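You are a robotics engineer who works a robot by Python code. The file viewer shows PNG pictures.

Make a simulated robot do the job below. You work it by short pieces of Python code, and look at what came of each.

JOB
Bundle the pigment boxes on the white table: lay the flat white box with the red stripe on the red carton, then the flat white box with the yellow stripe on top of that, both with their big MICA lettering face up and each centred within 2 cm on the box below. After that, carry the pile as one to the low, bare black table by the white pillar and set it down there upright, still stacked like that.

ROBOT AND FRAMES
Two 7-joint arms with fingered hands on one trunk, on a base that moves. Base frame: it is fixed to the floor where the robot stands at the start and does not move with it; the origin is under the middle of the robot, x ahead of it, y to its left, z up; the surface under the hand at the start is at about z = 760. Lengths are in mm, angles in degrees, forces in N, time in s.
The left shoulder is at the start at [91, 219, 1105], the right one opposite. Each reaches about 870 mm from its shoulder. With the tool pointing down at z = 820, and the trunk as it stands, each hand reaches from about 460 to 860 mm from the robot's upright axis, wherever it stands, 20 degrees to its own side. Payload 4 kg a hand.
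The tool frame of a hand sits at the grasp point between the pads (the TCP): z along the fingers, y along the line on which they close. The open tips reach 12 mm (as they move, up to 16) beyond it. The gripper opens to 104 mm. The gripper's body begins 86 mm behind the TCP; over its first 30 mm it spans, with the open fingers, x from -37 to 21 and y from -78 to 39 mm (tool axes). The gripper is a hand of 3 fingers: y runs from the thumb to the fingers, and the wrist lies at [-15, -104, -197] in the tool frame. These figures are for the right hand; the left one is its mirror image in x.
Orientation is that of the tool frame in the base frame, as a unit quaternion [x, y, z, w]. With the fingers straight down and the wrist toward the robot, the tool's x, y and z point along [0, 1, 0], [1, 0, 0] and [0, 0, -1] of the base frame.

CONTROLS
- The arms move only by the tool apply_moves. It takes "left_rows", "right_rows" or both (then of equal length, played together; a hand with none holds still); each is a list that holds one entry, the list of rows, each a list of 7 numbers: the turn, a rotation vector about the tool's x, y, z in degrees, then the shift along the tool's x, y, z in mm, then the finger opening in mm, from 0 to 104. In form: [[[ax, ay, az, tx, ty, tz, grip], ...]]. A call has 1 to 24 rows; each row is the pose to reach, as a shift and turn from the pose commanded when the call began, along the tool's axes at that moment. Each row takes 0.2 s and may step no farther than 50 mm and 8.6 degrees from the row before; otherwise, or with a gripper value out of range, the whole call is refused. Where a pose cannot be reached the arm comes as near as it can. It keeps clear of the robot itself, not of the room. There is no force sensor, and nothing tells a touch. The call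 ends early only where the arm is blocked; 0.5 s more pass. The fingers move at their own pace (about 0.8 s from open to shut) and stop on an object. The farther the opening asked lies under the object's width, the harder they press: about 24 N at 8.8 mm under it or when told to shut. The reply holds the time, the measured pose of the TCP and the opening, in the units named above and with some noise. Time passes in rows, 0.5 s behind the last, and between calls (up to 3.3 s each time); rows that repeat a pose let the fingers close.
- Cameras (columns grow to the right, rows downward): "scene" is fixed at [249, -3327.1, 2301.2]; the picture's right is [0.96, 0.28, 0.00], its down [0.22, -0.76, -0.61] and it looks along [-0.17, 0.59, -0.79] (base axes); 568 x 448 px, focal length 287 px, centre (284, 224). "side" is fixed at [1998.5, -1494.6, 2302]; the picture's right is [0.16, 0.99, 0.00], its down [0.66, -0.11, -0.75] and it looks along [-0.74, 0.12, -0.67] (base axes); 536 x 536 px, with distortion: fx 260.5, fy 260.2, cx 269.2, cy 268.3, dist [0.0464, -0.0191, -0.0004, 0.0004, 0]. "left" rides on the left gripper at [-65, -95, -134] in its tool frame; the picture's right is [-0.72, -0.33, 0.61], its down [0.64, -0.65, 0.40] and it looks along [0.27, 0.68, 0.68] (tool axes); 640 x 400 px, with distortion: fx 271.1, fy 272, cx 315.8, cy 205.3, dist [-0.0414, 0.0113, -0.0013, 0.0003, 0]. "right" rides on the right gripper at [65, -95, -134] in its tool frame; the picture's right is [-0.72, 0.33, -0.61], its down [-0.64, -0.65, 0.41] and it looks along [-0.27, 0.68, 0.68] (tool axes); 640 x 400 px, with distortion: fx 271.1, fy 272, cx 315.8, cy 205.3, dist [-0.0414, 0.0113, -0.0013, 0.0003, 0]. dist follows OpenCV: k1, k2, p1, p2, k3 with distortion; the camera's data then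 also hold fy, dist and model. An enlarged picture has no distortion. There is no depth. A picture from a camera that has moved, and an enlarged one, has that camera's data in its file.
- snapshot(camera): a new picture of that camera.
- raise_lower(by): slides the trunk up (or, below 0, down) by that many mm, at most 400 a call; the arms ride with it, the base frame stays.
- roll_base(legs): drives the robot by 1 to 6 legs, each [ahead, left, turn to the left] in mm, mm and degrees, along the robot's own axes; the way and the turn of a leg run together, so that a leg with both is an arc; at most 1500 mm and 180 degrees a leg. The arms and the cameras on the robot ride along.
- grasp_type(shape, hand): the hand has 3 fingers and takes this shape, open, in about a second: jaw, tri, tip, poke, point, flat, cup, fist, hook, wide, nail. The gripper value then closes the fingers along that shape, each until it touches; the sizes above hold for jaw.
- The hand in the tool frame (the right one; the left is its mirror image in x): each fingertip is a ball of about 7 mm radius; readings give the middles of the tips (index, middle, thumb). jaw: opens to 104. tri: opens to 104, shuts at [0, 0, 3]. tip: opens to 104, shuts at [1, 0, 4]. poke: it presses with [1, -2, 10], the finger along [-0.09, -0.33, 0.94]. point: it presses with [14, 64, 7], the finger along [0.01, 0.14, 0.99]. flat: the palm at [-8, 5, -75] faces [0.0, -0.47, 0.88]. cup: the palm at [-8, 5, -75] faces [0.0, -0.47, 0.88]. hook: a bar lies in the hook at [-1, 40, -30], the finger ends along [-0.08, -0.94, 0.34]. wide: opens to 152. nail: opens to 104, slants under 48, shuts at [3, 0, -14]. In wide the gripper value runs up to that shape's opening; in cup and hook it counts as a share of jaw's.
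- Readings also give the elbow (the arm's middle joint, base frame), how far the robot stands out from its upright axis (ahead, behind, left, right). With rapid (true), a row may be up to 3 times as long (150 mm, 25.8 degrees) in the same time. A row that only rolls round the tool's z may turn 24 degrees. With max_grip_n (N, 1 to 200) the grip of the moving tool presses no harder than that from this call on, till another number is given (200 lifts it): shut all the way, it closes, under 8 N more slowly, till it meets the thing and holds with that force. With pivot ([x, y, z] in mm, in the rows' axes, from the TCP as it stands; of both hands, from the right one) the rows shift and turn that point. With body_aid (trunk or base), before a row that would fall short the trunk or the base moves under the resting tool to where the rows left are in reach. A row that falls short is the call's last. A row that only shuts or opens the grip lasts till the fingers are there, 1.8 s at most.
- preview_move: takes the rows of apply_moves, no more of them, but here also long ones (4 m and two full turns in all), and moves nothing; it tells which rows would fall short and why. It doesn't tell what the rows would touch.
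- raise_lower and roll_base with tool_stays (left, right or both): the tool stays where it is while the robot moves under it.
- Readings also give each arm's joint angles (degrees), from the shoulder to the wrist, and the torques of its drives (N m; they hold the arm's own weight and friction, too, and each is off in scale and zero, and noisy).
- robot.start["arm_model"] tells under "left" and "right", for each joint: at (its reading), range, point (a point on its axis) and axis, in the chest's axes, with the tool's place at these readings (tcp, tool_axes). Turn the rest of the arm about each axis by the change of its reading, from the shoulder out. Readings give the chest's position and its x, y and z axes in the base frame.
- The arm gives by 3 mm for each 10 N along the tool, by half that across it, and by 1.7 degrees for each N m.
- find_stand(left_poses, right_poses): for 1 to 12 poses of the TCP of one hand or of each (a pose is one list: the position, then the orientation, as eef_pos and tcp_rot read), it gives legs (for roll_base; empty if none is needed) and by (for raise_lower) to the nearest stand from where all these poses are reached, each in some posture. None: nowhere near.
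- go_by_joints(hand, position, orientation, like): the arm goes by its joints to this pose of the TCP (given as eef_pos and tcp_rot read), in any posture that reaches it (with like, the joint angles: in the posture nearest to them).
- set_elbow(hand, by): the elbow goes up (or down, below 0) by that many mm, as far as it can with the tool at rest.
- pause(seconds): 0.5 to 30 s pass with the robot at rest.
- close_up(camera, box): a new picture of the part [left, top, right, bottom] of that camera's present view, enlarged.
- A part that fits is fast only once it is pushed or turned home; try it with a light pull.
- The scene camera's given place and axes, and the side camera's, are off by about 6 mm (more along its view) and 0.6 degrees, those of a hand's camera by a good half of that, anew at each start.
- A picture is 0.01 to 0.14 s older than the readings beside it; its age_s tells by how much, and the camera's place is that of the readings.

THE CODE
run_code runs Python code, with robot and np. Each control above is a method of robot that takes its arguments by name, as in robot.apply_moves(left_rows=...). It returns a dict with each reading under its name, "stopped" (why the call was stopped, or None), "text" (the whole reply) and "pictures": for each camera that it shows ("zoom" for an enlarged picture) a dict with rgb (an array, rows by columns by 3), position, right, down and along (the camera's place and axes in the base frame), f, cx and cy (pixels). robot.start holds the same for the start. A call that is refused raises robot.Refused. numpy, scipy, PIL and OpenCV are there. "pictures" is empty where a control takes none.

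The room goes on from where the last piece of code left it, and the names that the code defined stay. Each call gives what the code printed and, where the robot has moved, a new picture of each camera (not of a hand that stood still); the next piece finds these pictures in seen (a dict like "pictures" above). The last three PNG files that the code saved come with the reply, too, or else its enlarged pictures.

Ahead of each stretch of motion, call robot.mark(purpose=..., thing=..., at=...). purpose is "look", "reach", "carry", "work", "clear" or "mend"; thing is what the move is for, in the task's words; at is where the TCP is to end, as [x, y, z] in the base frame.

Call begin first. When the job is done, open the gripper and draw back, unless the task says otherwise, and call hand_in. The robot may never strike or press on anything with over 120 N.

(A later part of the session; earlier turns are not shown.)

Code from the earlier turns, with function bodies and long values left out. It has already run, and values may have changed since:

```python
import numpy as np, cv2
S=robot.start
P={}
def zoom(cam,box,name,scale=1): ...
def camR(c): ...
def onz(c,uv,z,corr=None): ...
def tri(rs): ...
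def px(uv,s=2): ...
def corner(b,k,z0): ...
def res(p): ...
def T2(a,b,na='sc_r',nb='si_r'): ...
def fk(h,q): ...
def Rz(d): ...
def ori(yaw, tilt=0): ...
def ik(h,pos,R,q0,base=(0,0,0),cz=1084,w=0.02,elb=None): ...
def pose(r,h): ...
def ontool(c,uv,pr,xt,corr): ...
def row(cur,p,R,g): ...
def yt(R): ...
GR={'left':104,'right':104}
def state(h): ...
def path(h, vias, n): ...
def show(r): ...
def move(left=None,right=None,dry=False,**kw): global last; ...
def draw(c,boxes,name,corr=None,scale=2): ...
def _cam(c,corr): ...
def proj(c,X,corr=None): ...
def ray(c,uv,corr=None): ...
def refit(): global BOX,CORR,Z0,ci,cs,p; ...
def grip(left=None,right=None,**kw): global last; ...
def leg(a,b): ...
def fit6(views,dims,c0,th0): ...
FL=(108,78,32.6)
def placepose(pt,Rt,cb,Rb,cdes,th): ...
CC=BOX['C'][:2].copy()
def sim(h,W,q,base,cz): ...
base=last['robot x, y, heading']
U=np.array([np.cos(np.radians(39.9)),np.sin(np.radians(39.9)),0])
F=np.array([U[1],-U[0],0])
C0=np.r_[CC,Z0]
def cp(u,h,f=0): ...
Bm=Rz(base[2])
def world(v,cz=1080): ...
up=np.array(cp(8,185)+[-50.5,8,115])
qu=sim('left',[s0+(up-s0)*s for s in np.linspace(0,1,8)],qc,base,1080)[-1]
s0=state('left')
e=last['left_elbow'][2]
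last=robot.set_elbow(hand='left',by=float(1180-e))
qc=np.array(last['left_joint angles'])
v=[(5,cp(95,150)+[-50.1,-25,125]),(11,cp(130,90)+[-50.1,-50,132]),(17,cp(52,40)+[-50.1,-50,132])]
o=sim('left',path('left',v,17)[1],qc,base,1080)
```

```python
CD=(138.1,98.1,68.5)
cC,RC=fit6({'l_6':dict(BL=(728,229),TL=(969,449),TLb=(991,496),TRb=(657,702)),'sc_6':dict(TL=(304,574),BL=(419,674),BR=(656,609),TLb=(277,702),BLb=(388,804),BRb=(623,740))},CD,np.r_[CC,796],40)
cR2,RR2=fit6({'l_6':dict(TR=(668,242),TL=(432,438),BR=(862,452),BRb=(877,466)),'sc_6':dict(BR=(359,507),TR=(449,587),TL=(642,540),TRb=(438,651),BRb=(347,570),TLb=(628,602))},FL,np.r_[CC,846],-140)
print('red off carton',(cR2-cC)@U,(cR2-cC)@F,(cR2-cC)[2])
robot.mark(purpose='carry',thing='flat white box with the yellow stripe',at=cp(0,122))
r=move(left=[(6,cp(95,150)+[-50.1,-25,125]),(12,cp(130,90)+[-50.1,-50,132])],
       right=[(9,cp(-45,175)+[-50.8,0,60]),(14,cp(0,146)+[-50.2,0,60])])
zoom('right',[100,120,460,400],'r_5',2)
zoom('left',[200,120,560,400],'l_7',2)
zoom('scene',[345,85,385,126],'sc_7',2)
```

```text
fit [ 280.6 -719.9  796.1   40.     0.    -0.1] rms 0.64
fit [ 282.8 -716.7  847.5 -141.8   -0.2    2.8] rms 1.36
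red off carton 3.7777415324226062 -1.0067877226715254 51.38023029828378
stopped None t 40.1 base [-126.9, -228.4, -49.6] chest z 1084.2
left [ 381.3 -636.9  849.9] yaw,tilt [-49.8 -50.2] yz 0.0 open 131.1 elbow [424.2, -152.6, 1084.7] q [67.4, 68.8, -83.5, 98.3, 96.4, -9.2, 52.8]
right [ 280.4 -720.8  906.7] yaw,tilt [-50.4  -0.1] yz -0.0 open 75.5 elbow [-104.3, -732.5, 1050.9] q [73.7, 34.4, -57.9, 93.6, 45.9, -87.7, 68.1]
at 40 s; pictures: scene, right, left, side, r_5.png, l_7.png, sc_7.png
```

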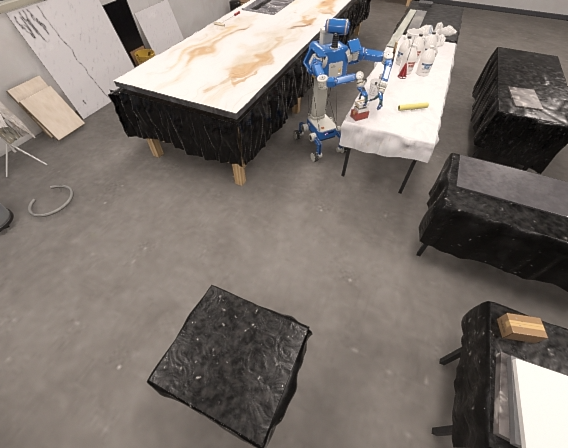

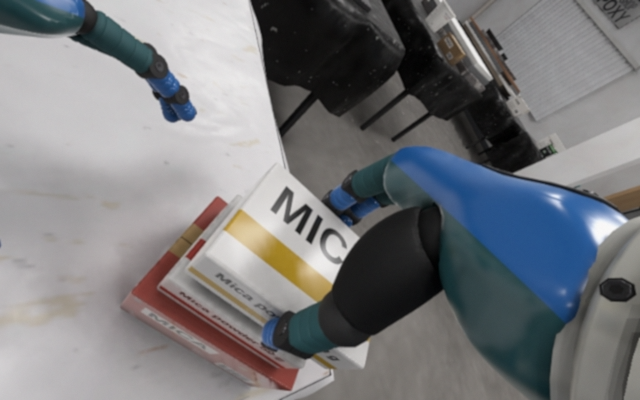

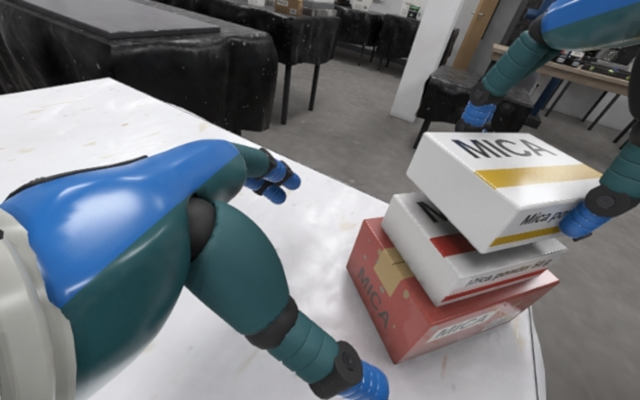

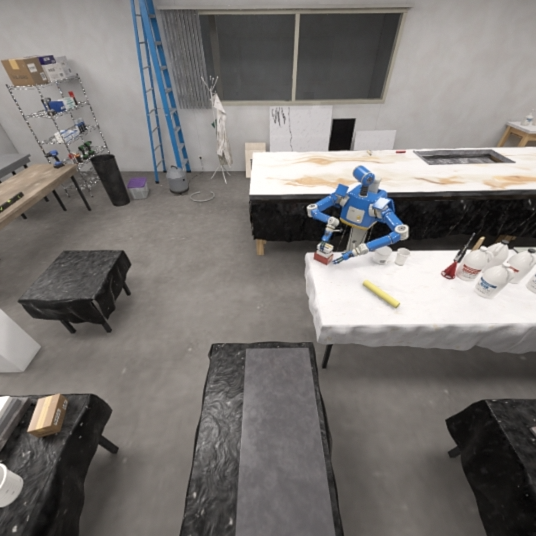

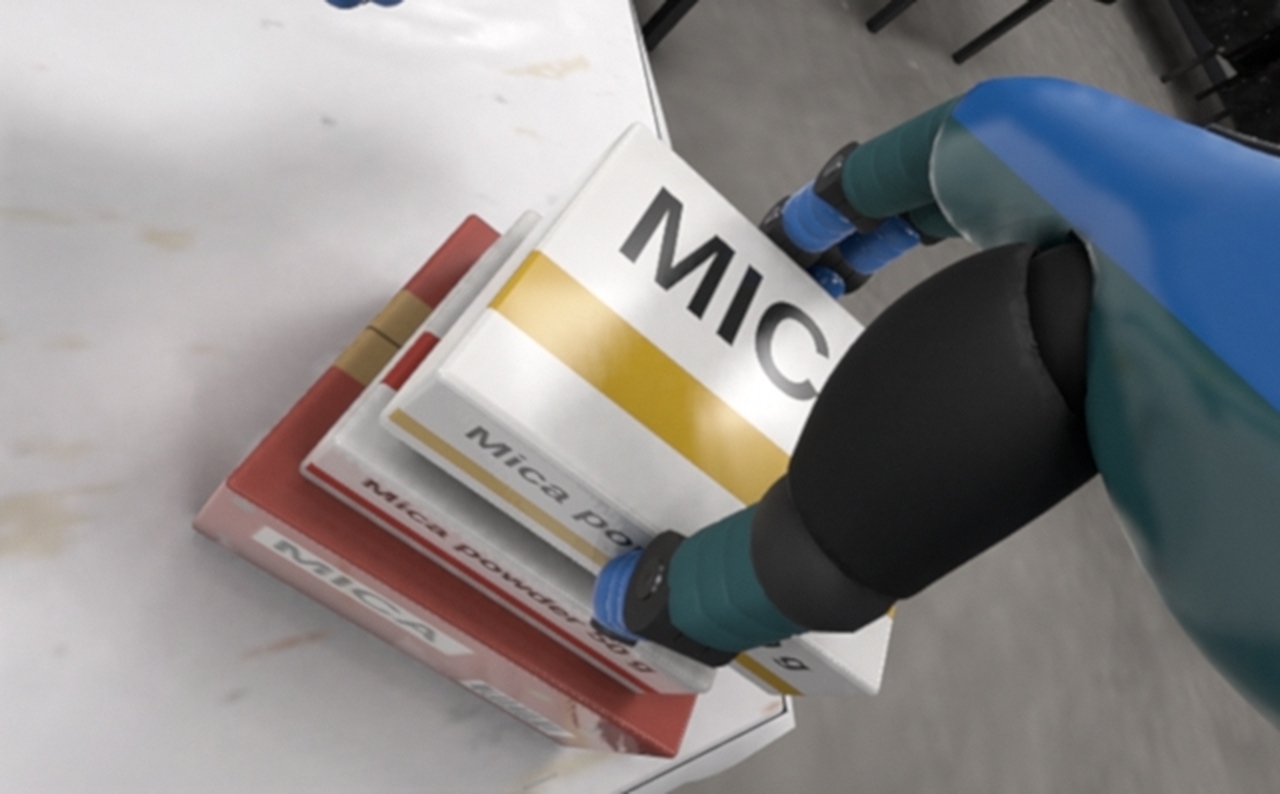

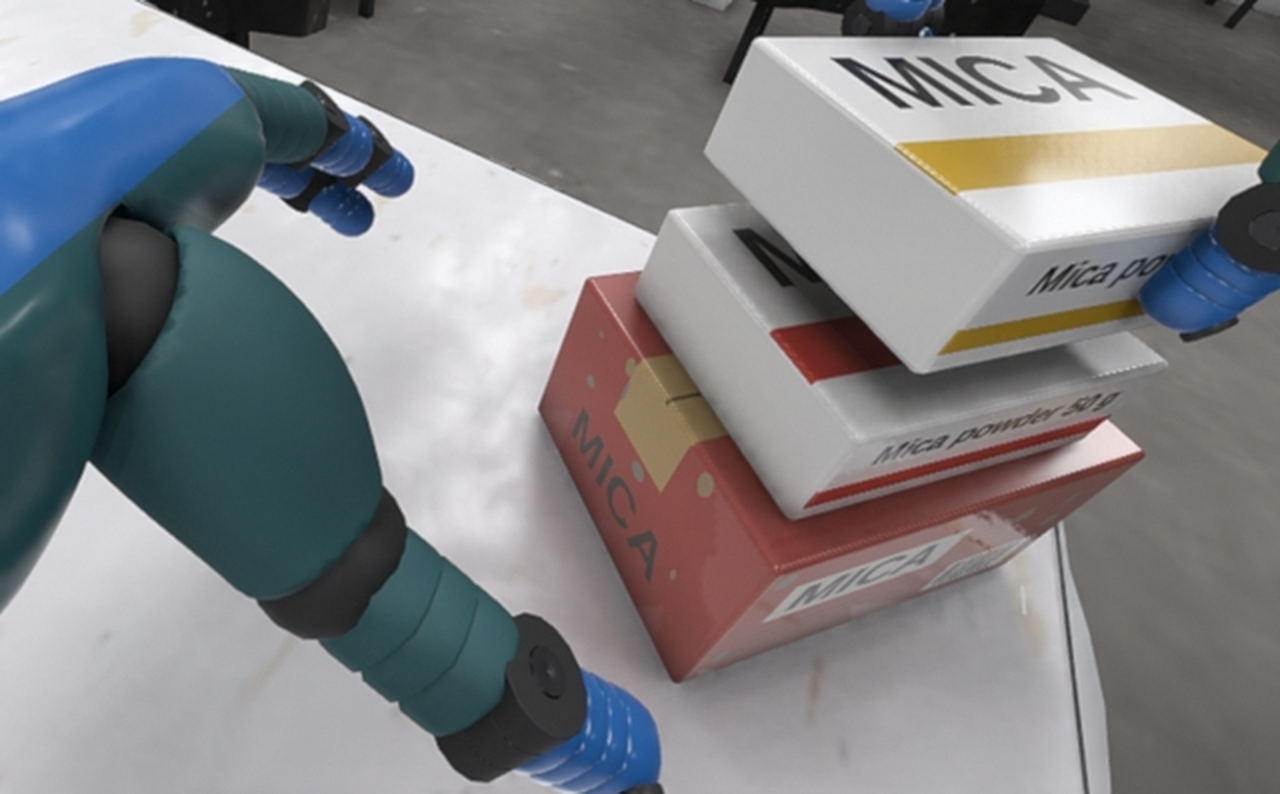

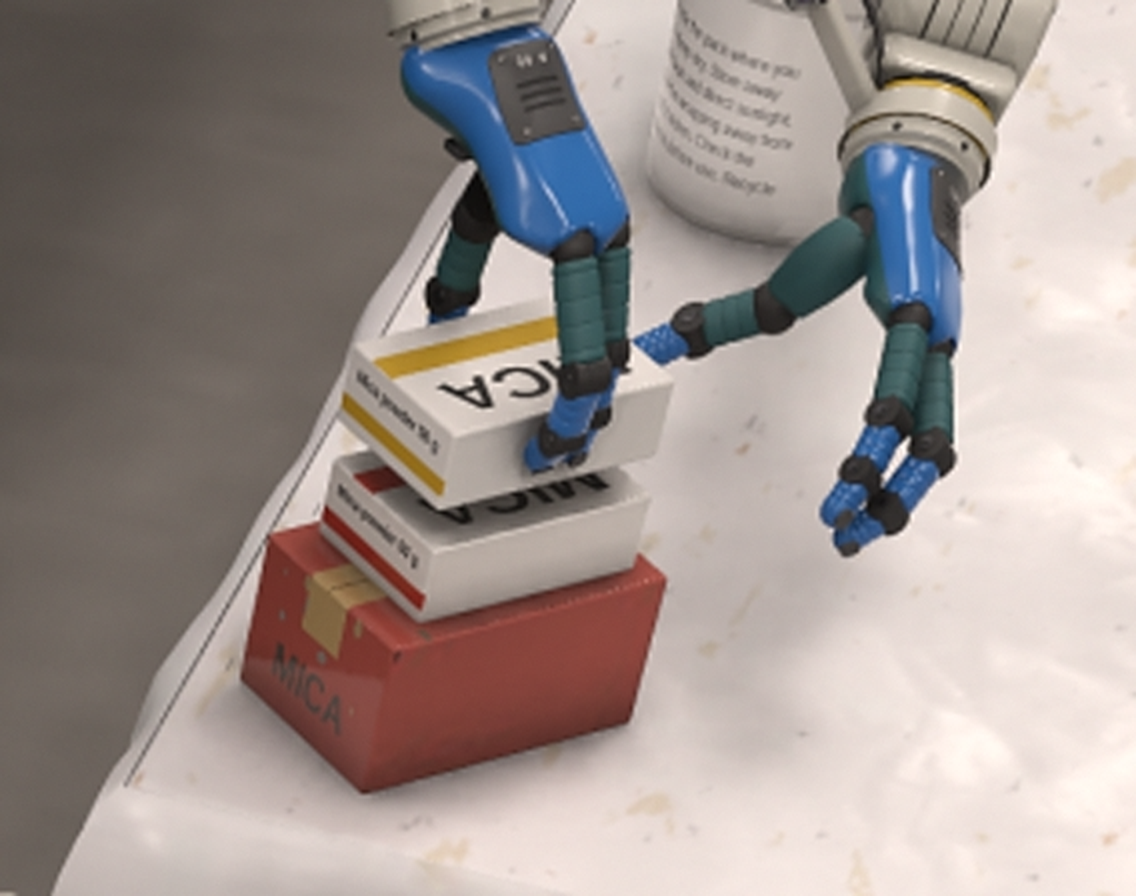

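```python
cC,RC=fit6({'l_7':dict(BR=(588,277),TR=(776,570),TL=(1146,455),BRb=(538,408),TRb=(677,683)),'r_5':dict(BR=(472,212),TR=(226,484),TRb=(191,524),TL=(675,758))},CD,np.r_[CC,796],40)
cR2,RR2=fit6({'l_7':dict(TL=(669,209),BL=(861,438),BR=(1169,363),TLb=(634,295),BLb=(792,521)),'r_5':dict(TL=(528,208),BL=(334,441),BLb=(298,469),BR=(709,693)),'sc_7':dict(BR=(334,460),TR=(431,548),TL=(651,500),TRb=(420,622),BRb=(320,527),TLb=(636,570))},FL,np.r_[CC,846],-140)
cY2,RY2=fit6({'l_7':dict(TL=(759,36),TR=(1053,37),BL=(1026,247),TLb=(704,153),BLb=(918,377)),'r_5':dict(TL=(638,120),BL=(440,374),BLb=(379,419),BR=(877,695)),'sc_7':dict(BR=(354,346),TR=(455,437),TL=(673,385),TRb=(442,510),BRb=(338,414),TLb=(658,455))},FL,np.r_[CC,900],-140)
for n,d in (('red-carton',cR2-cC),('yel-red',cY2-cR2),('yel-tcp',cY2-pose(last,'right')[0])): print(n,np.array([d@U,d@F,d[2]]))
```

```text
fit [ 280.3 -720.2  796.9   39.9   -0.1   -0.2] rms 1.25
fit [ 282.5 -717.2  848.8 -140.8   -0.    -0.5] rms 1.51
fit [ 280.3 -720.9  901.8 -140.8   -0.1    0.1] rms 1.52
red-carton [ 3.6 -0.9 51.8]
yel-red [-4.1  1.5 53. ]
yel-tcp [-0.1  0.1 -4.9]
at 40 s; pictures: none, as the robot has not moved
```

```python
s0=state('right'); tgt=s0.copy(); tgt[:3]+=U*3.5-F*1+np.array([0,0,-22.5]); tgt[4]=0
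robot.mark(purpose='carry',thing='flat white box with the yellow stripe',at=tgt[:3].round().tolist())
r=move(right=[(6,list(tgt))])
zoom('left',[330,120,620,380],'l_8',2)
```

```text
stopped None t 41.6 base [-126.9, -228.5, -49.6] chest z 1083.0
left [ 381.5 -636.6  850.5] yaw,tilt [-49.8 -50.2] yz 0.2 open 131.1 elbow [424.2, -152.6, 1084.7] q [67.3, 68.8, -83.5, 98.2, 96.4, -9.2, 52.8]
right [ 283.8 -718.6  886.6] yaw,tilt [-50.2  -0.2] yz 0.3 open 73.8 elbow [-103.1, -730.7, 1037.7] q [72.0, 33.5, -59.0, 93.3, 43.9, -86.3, 68.9]
at 42 s; pictures: scene, right, side, l_8.png
```

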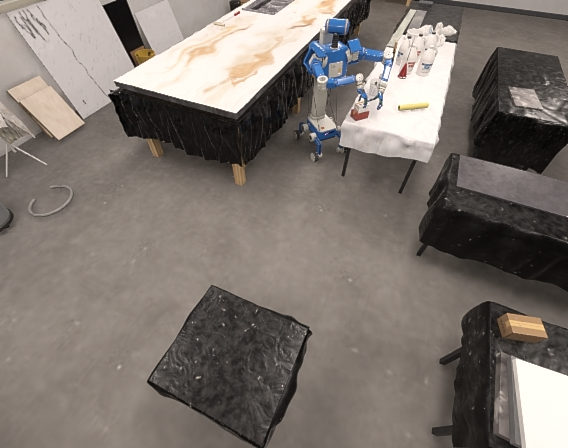

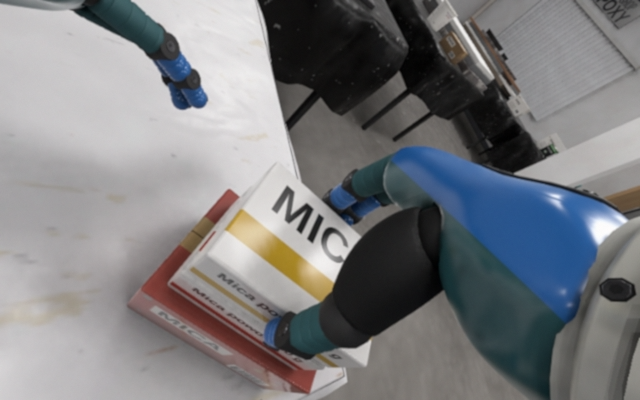

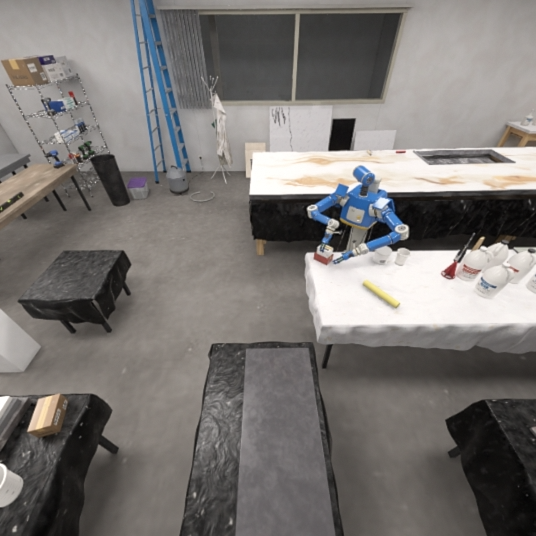

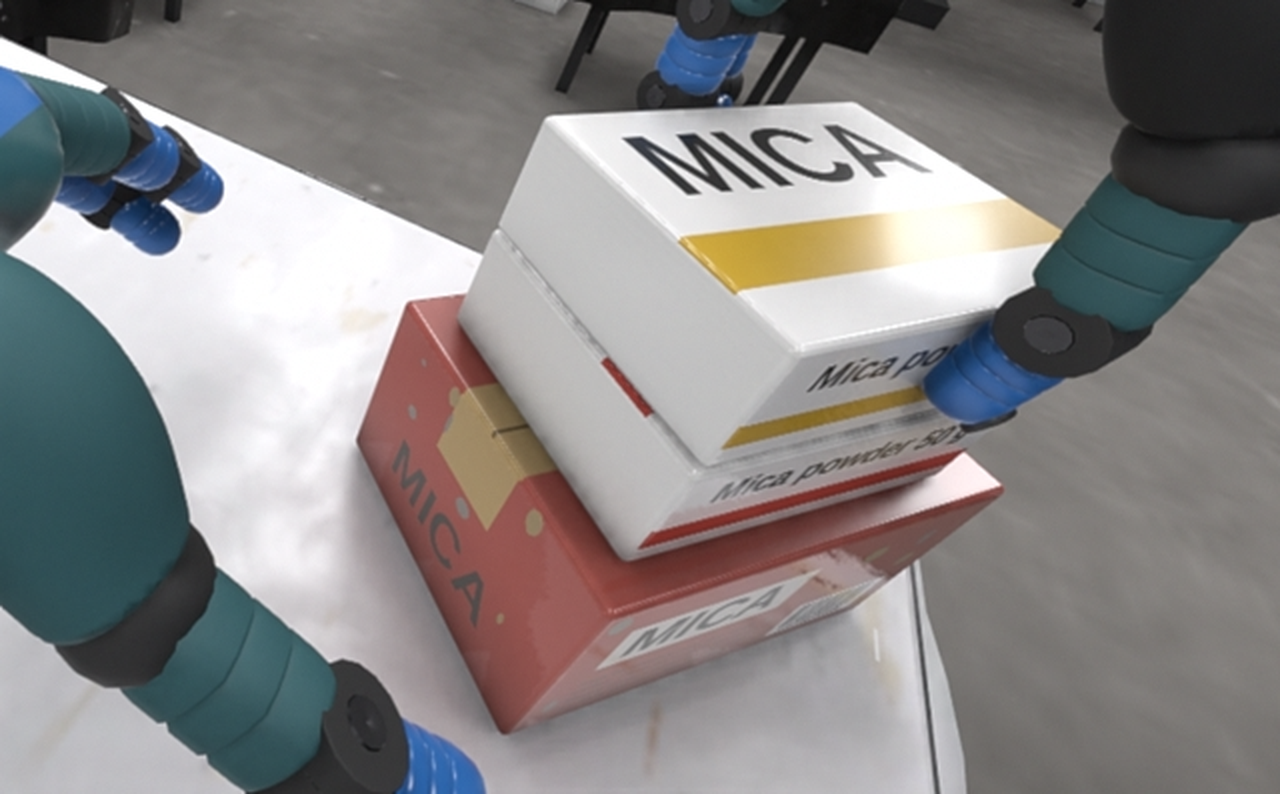

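```python
s0=state('right')
robot.mark(purpose='clear',thing='flat white box with the yellow stripe',at=cp(-130,90))
a=s0.copy(); a[2]-=1; a[5]=108
v=[(3,list(a)),(7,cp(-15,165)+[-50.1,6,125]),(12,cp(-95,155)+[-50.1,28,130]),(18,cp(-130,90)+[-50.1,50,132])]
o=sim('right',path('right',v+[(24,cp(-52,35)+[-50.1,50,132])],24)[1],np.array(last['right_joint angles']),base,1083)
for i in (11,17,23): print(o[i])
r=move(right=v)
zoom('right',[20,100,380,400],'r_6',2)
zoom('left',[330,120,620,380],'l_9',2)
zoom('side',[290,225,360,280],'si_9',2)
```

```text
(array([ 52.1,  53.2, -39.4, 103.1,  59.9, -63.3,  62.7]), 0.0, array([-251.8, -743.9, 1003. ]))
(array([ 33. ,  52.8, -31.2,  96.5,  77.3, -40.1,  45.5]), 0.0, array([-309.5, -709. ,  937.6]))
(array([ 33.7,  41.6, -37.1,  93.3,  61.5, -36.9,  53.7]), 0.0, array([-261. , -691.2,  897.8]))
stopped None t 47.2 base [-126.9, -228.4, -49.6] chest z 1080.0
left [ 381.8 -637.9  850.8] yaw,tilt [-49.7 -50.1] yz 0.1 open 131.1 elbow [422.6, -148.3, 1084.8] q [67.8, 69.1, -83.5, 98.5, 96.4, -9.6, 53.1]
right [ 179.8 -801.2  847.9] yaw,tilt [-50.2  50.2] yz -0.1 open 130.7 elbow [-314.0, -715.0, 934.7] q [33.1, 54.1, -31.8, 98.0, 77.1, -39.4, 47.1]
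at 47 s; pictures: scene, right, side, r_6.png, l_9.png, si_9.png
```

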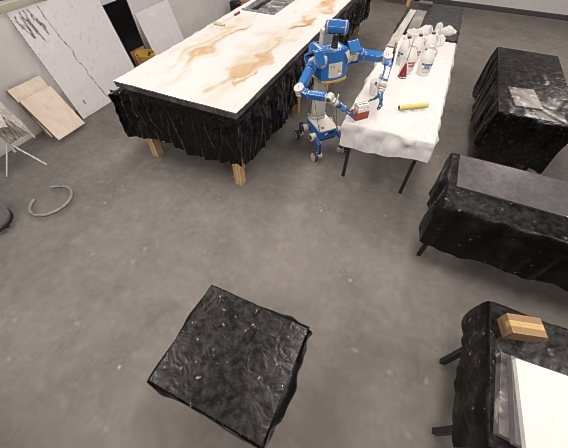

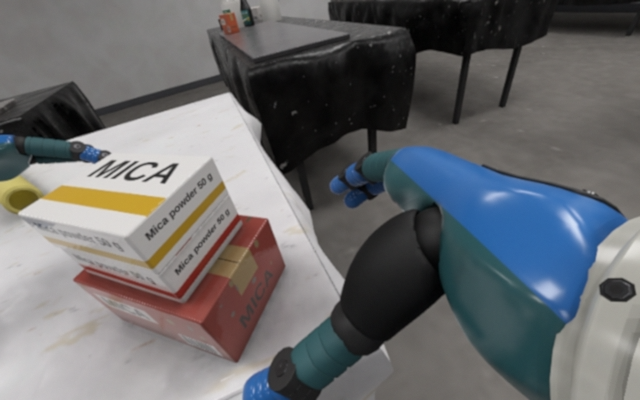

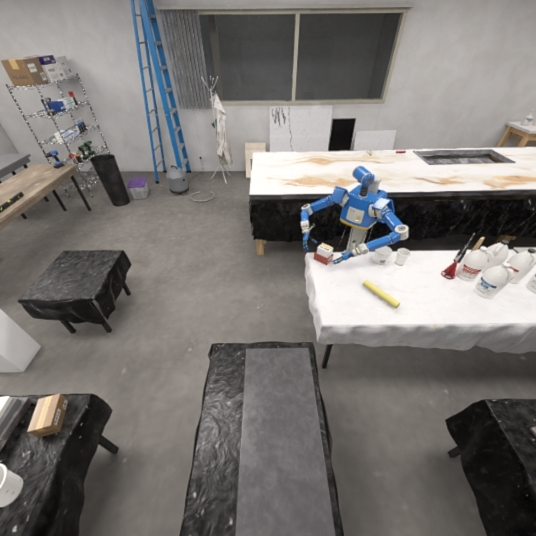

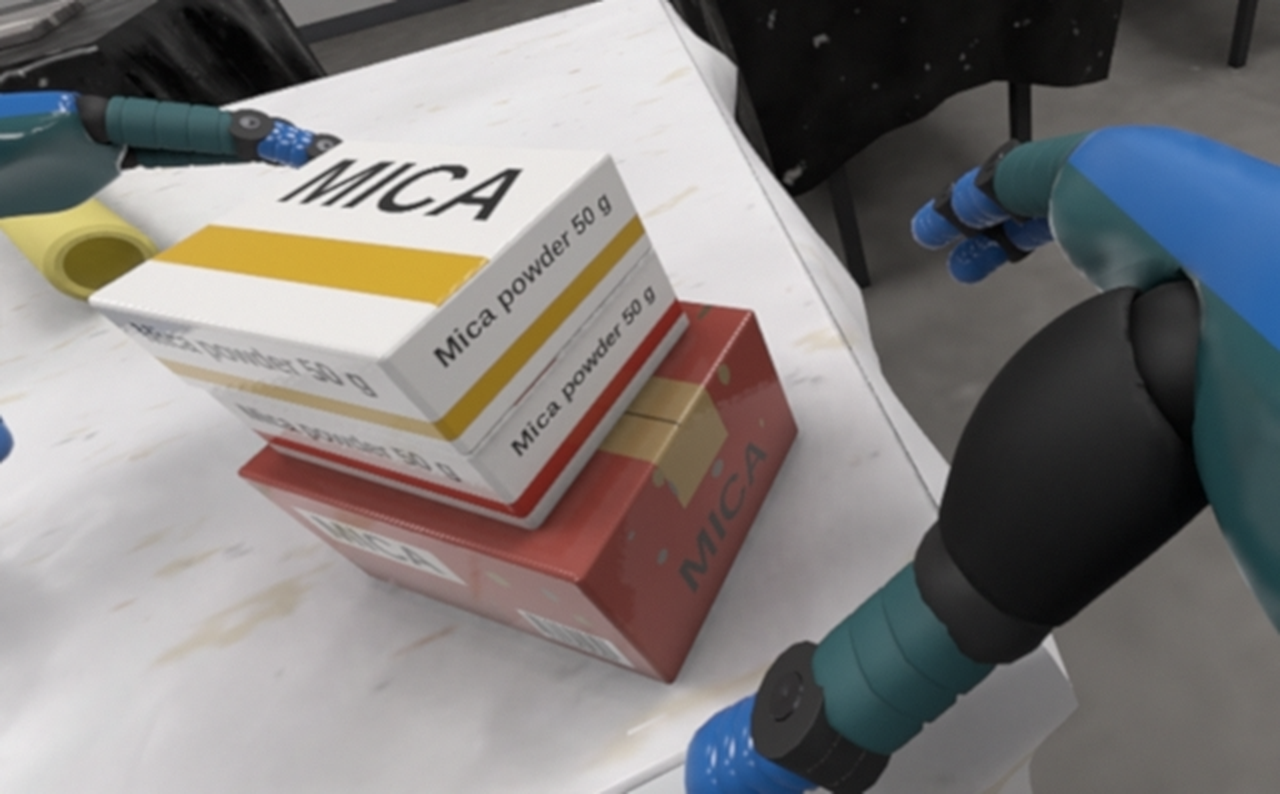

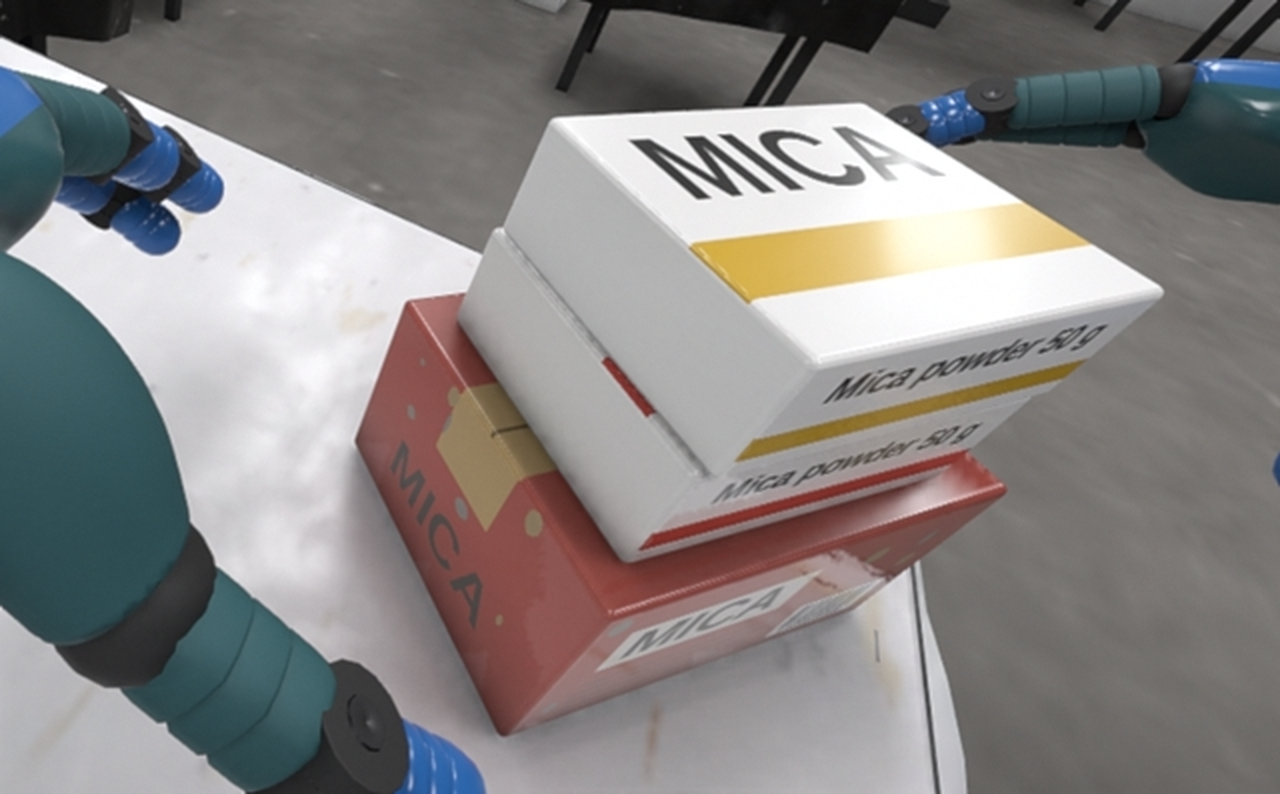

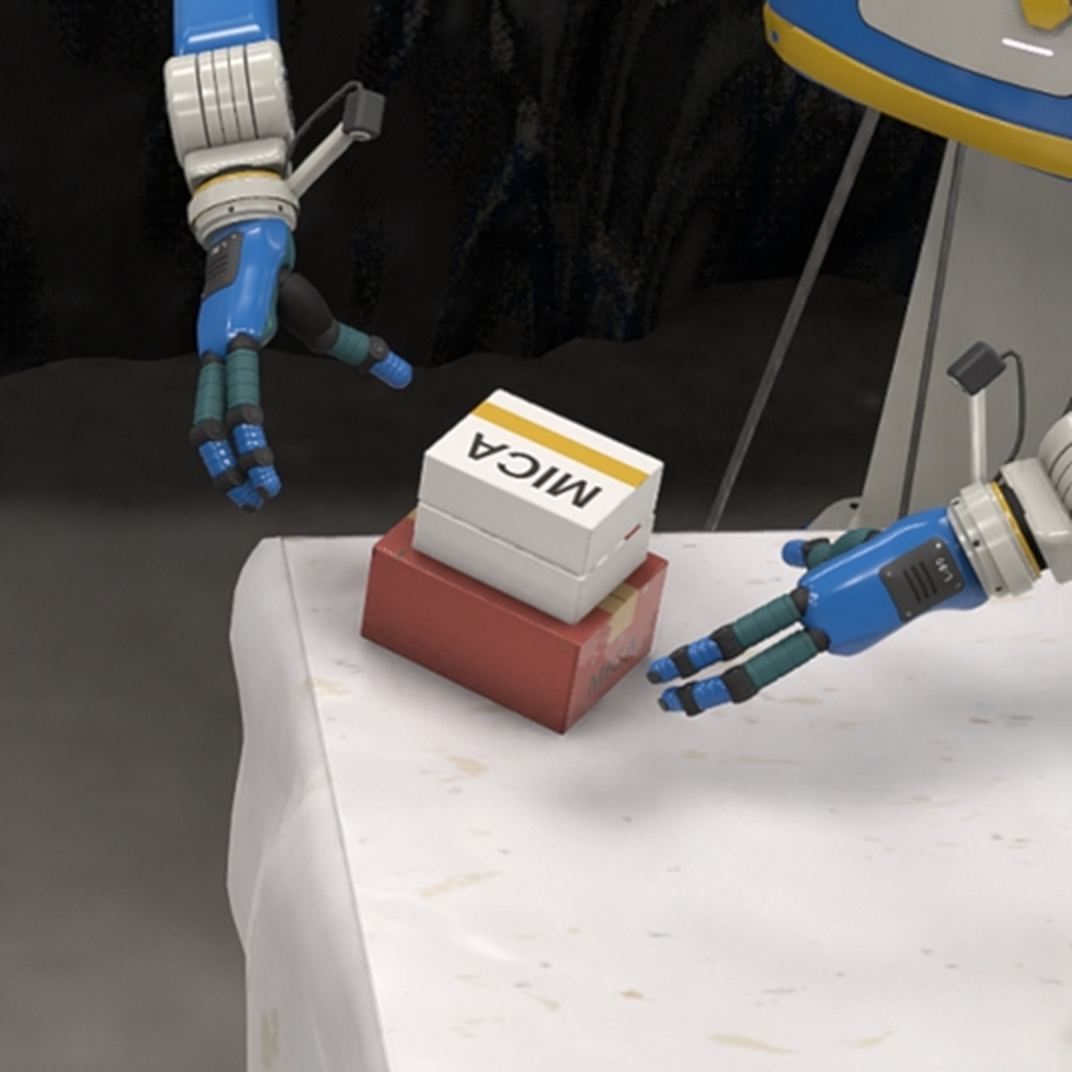

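```python
MOUNT={}
for h in ('left','right'):
    p0,R0_=pose(S,h); pc,Rc=_cam(S['pictures'][h],None); MOUNT[h]=(R0_.T@(pc-p0),Rc@R0_)
    print(h,MOUNT[h][0])
def rebase(name,h):
    # give the picture the camera place that belongs to the readings in `last`
    p0,R0_=pose(last,h); c=P[name]; Rc=MOUNT[h][1]@R0_.T
    print('shift',p0+R0_@MOUNT[h][0]-c['position'])
    c['position']=p0+R0_@MOUNT[h][0]; c['right'],c['down'],c['along']=Rc
rebase('l_9','left'); rebase('r_6','right')
cL,RL_=fit6({'l_9':dict(BR=(408,299),TR=(610,616),TL=(1008,488),BRb=(355,441),TRb=(503,736))},CD,np.r_[CC,796],40)
cRr,RR_=fit6({'r_6':dict(BL=(752,309),TL=(578,584),TR=(236,473),BLb=(799,432),TLb=(670,685))},CD,np.r_[CC,796],40)
for c_ in (cL,cRr): d=c_-C0; print(np.array([d@U,d@F,d[2]]))
```

```text
left [ -65.5  -95.1 -133.6]
right [  64.8  -93.9 -131.7]
shift [2.  0.2 0.3]
shift [ 0.7  1.5 -1. ]
fit [ 282.  -720.4  797.    40.    -0.1    0.1] rms 0.45
fit [ 281.1 -718.7  794.4   39.7   -0.6   -0.4] rms 0.6
[ 0.9  1.7 35.8]
[ 1.4 -0.3 33.2]
at 47 s; pictures: none, as the robot has not moved
```

```python
robot.mark(purpose='reach',thing='red carton (the pile)',at=cp(-51,35))
r=move(left=[(5,cp(92,53,1.5)+[-50.1,-50,134]),(10,cp(53,35,1.2)+[-50.1,-50,134])],
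       right=[(5,cp(-90,53,-0.3)+[-50.1,50,134]),(10,cp(-51,34.5,-0.3)+[-50.1,50,134])])
zoom('side',[298,230,348,275],'si_10',2)
zoom('scene',[340,90,384,126],'sc_10',2)
```

```text
stopped None t 50.1 base [-126.9, -228.4, -49.6] chest z 1079.8
left [ 322.1 -683.5  795.2] yaw,tilt [-50.4 -50.2] yz 0.0 open 133.5 elbow [405.3, -195.3, 1006.5] q [56.6, 55.2, -72.6, 94.7, 57.7, -15.7, 82.2]
right [ 240.5 -753.1  796.3] yaw,tilt [-50.1  50.1] yz -0.1 open 133.8 elbow [-267.3, -697.7, 901.6] q [34.2, 43.0, -38.1, 94.8, 61.1, -36.5, 55.7]
at 50 s; pictures: scene, right, left, side, si_10.png, sc_10.png
```

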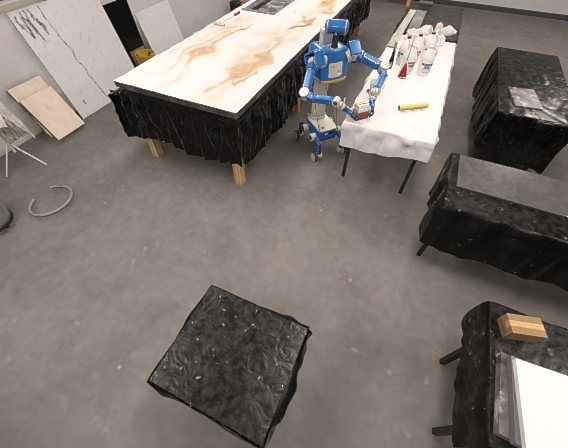

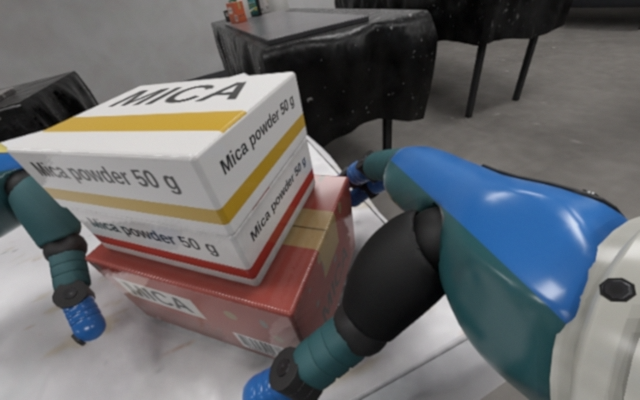

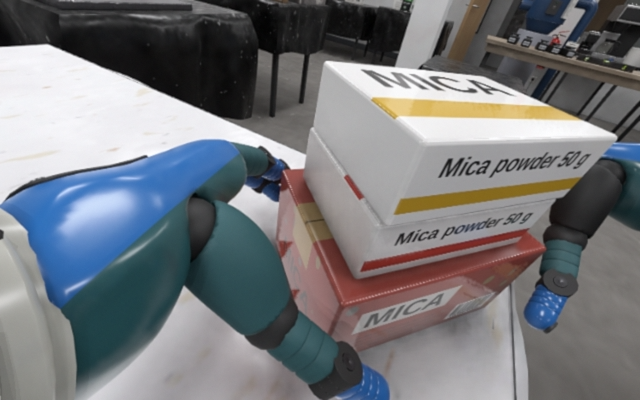

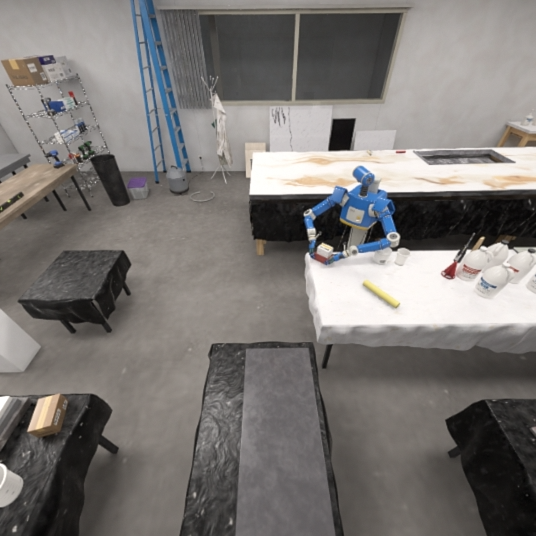

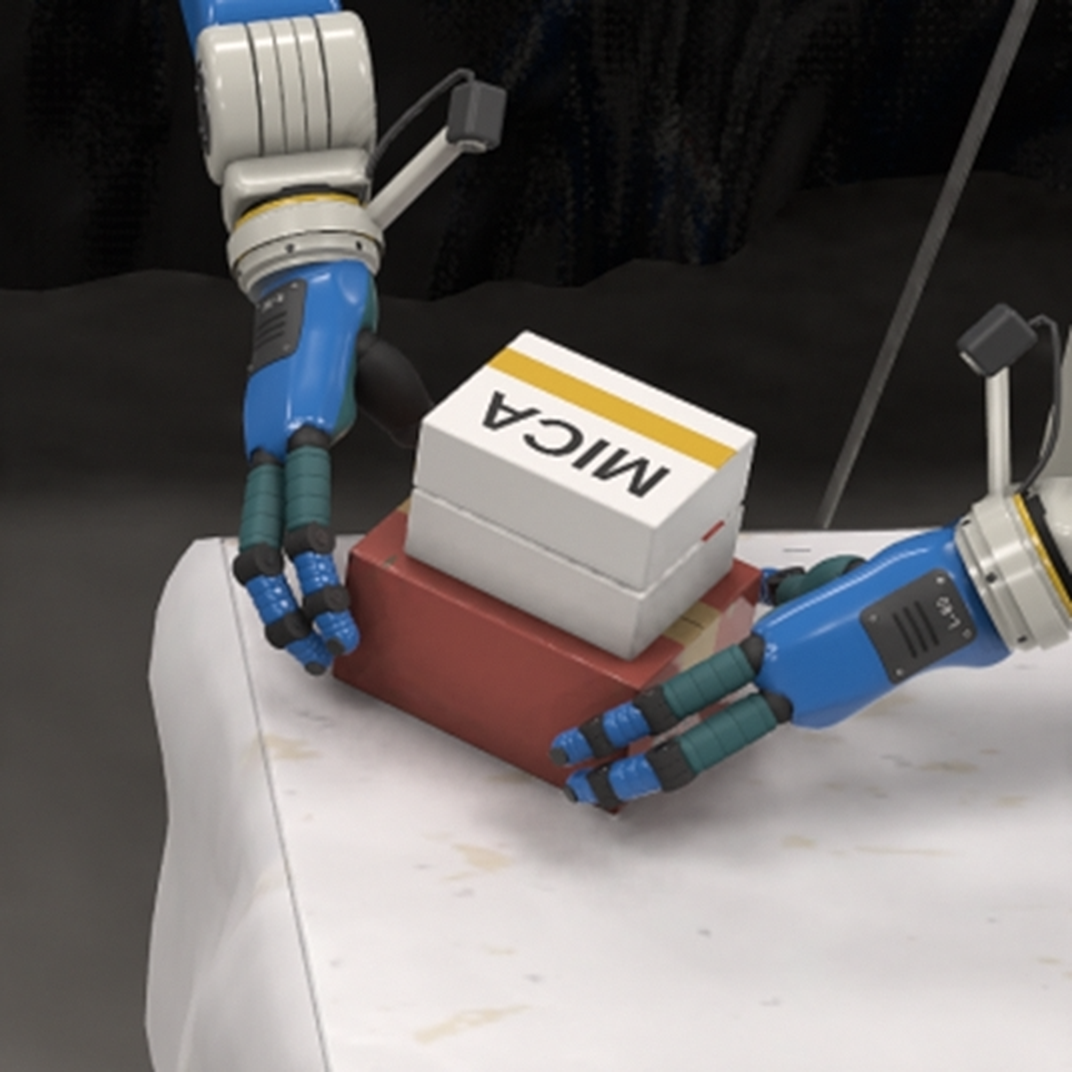

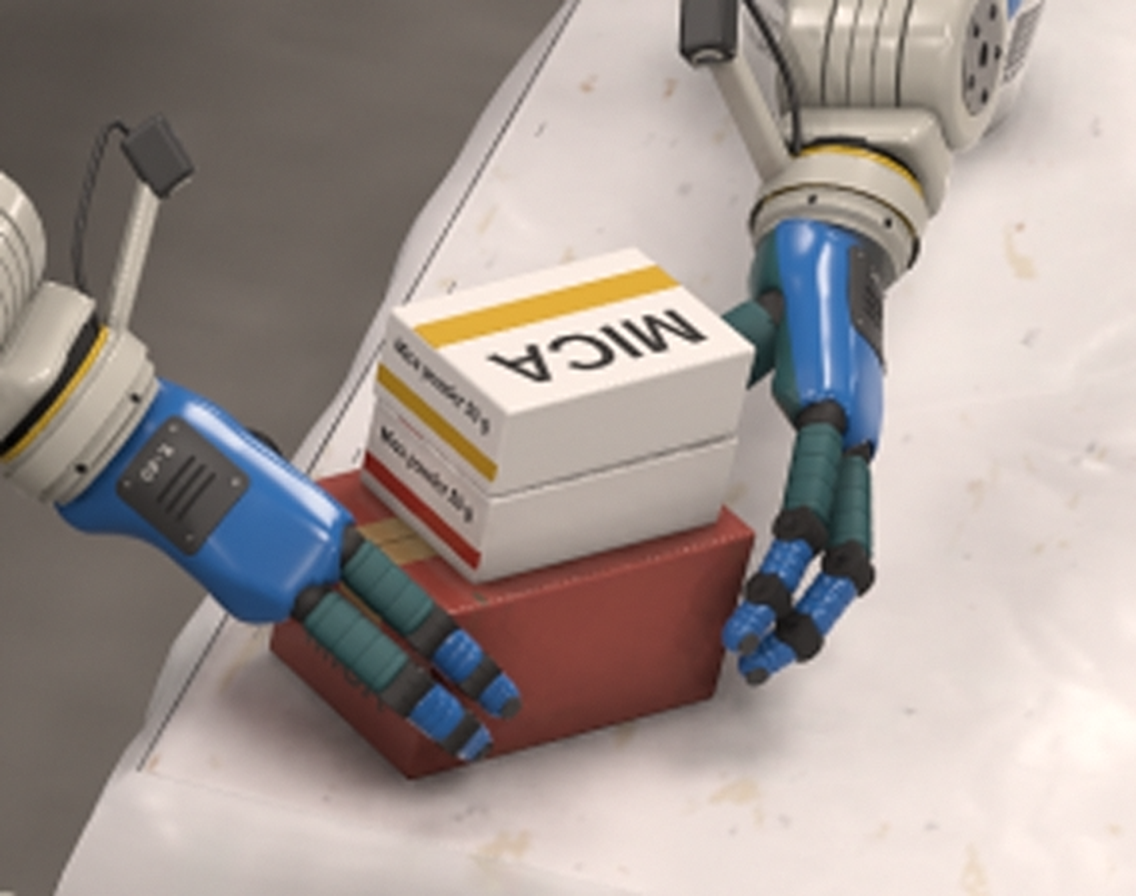

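```python
rows=[[0,0,0,0,0,0,g] for g in (122,110,100,80)]
last=robot.apply_moves(left_rows=[rows],right_rows=[rows],max_grip_n=20); GR['left']=GR['right']=80
show(last); print(last['left_fingertips'],last['right_fingertips']); print(last['left_joint torques'],last['right_joint torques'])
zoom('side',[298,230,348,275],'si_11',2)
zoom('left',[230,40,640,400],'l_11',2)
zoom('right',[0,40,410,400],'r_11',2)
```

```text
stopped None t 52.8 base [-127.0, -228.4, -49.6] chest z 1079.8
left [ 321.5 -682.1  795.1] yaw,tilt [-50.5 -50.3] yz -0.1 open 95.2 elbow [407.9, -191.6, 1006.2] q [56.8, 55.4, -72.9, 94.8, 58.2, -15.4, 81.9]
right [ 239.1 -753.3  796.5] yaw,tilt [-50.4  50.2] yz -0.2 open 86.5 elbow [-264.7, -699.8, 898.1] q [34.1, 43.0, -37.9, 94.8, 61.0, -36.5, 55.9]
[[-6.0, 58.8, 1.0], [11.1, 56.1, 1.9], [-0.1, -52.8, 1.6]] [[5.8, 57.5, 2.0], [-10.7, 54.3, 4.7], [-0.3, -52.8, 1.7]]
[16.81, 4.63, 9.27, 2.69, -0.23, 1.05, -0.01] [14.27, 3.23, 6.12, 5.27, 0.53, 0.85, -0.08]
at 53 s; pictures: scene, right, left, side, si_11.png, l_11.png, r_11.png
```

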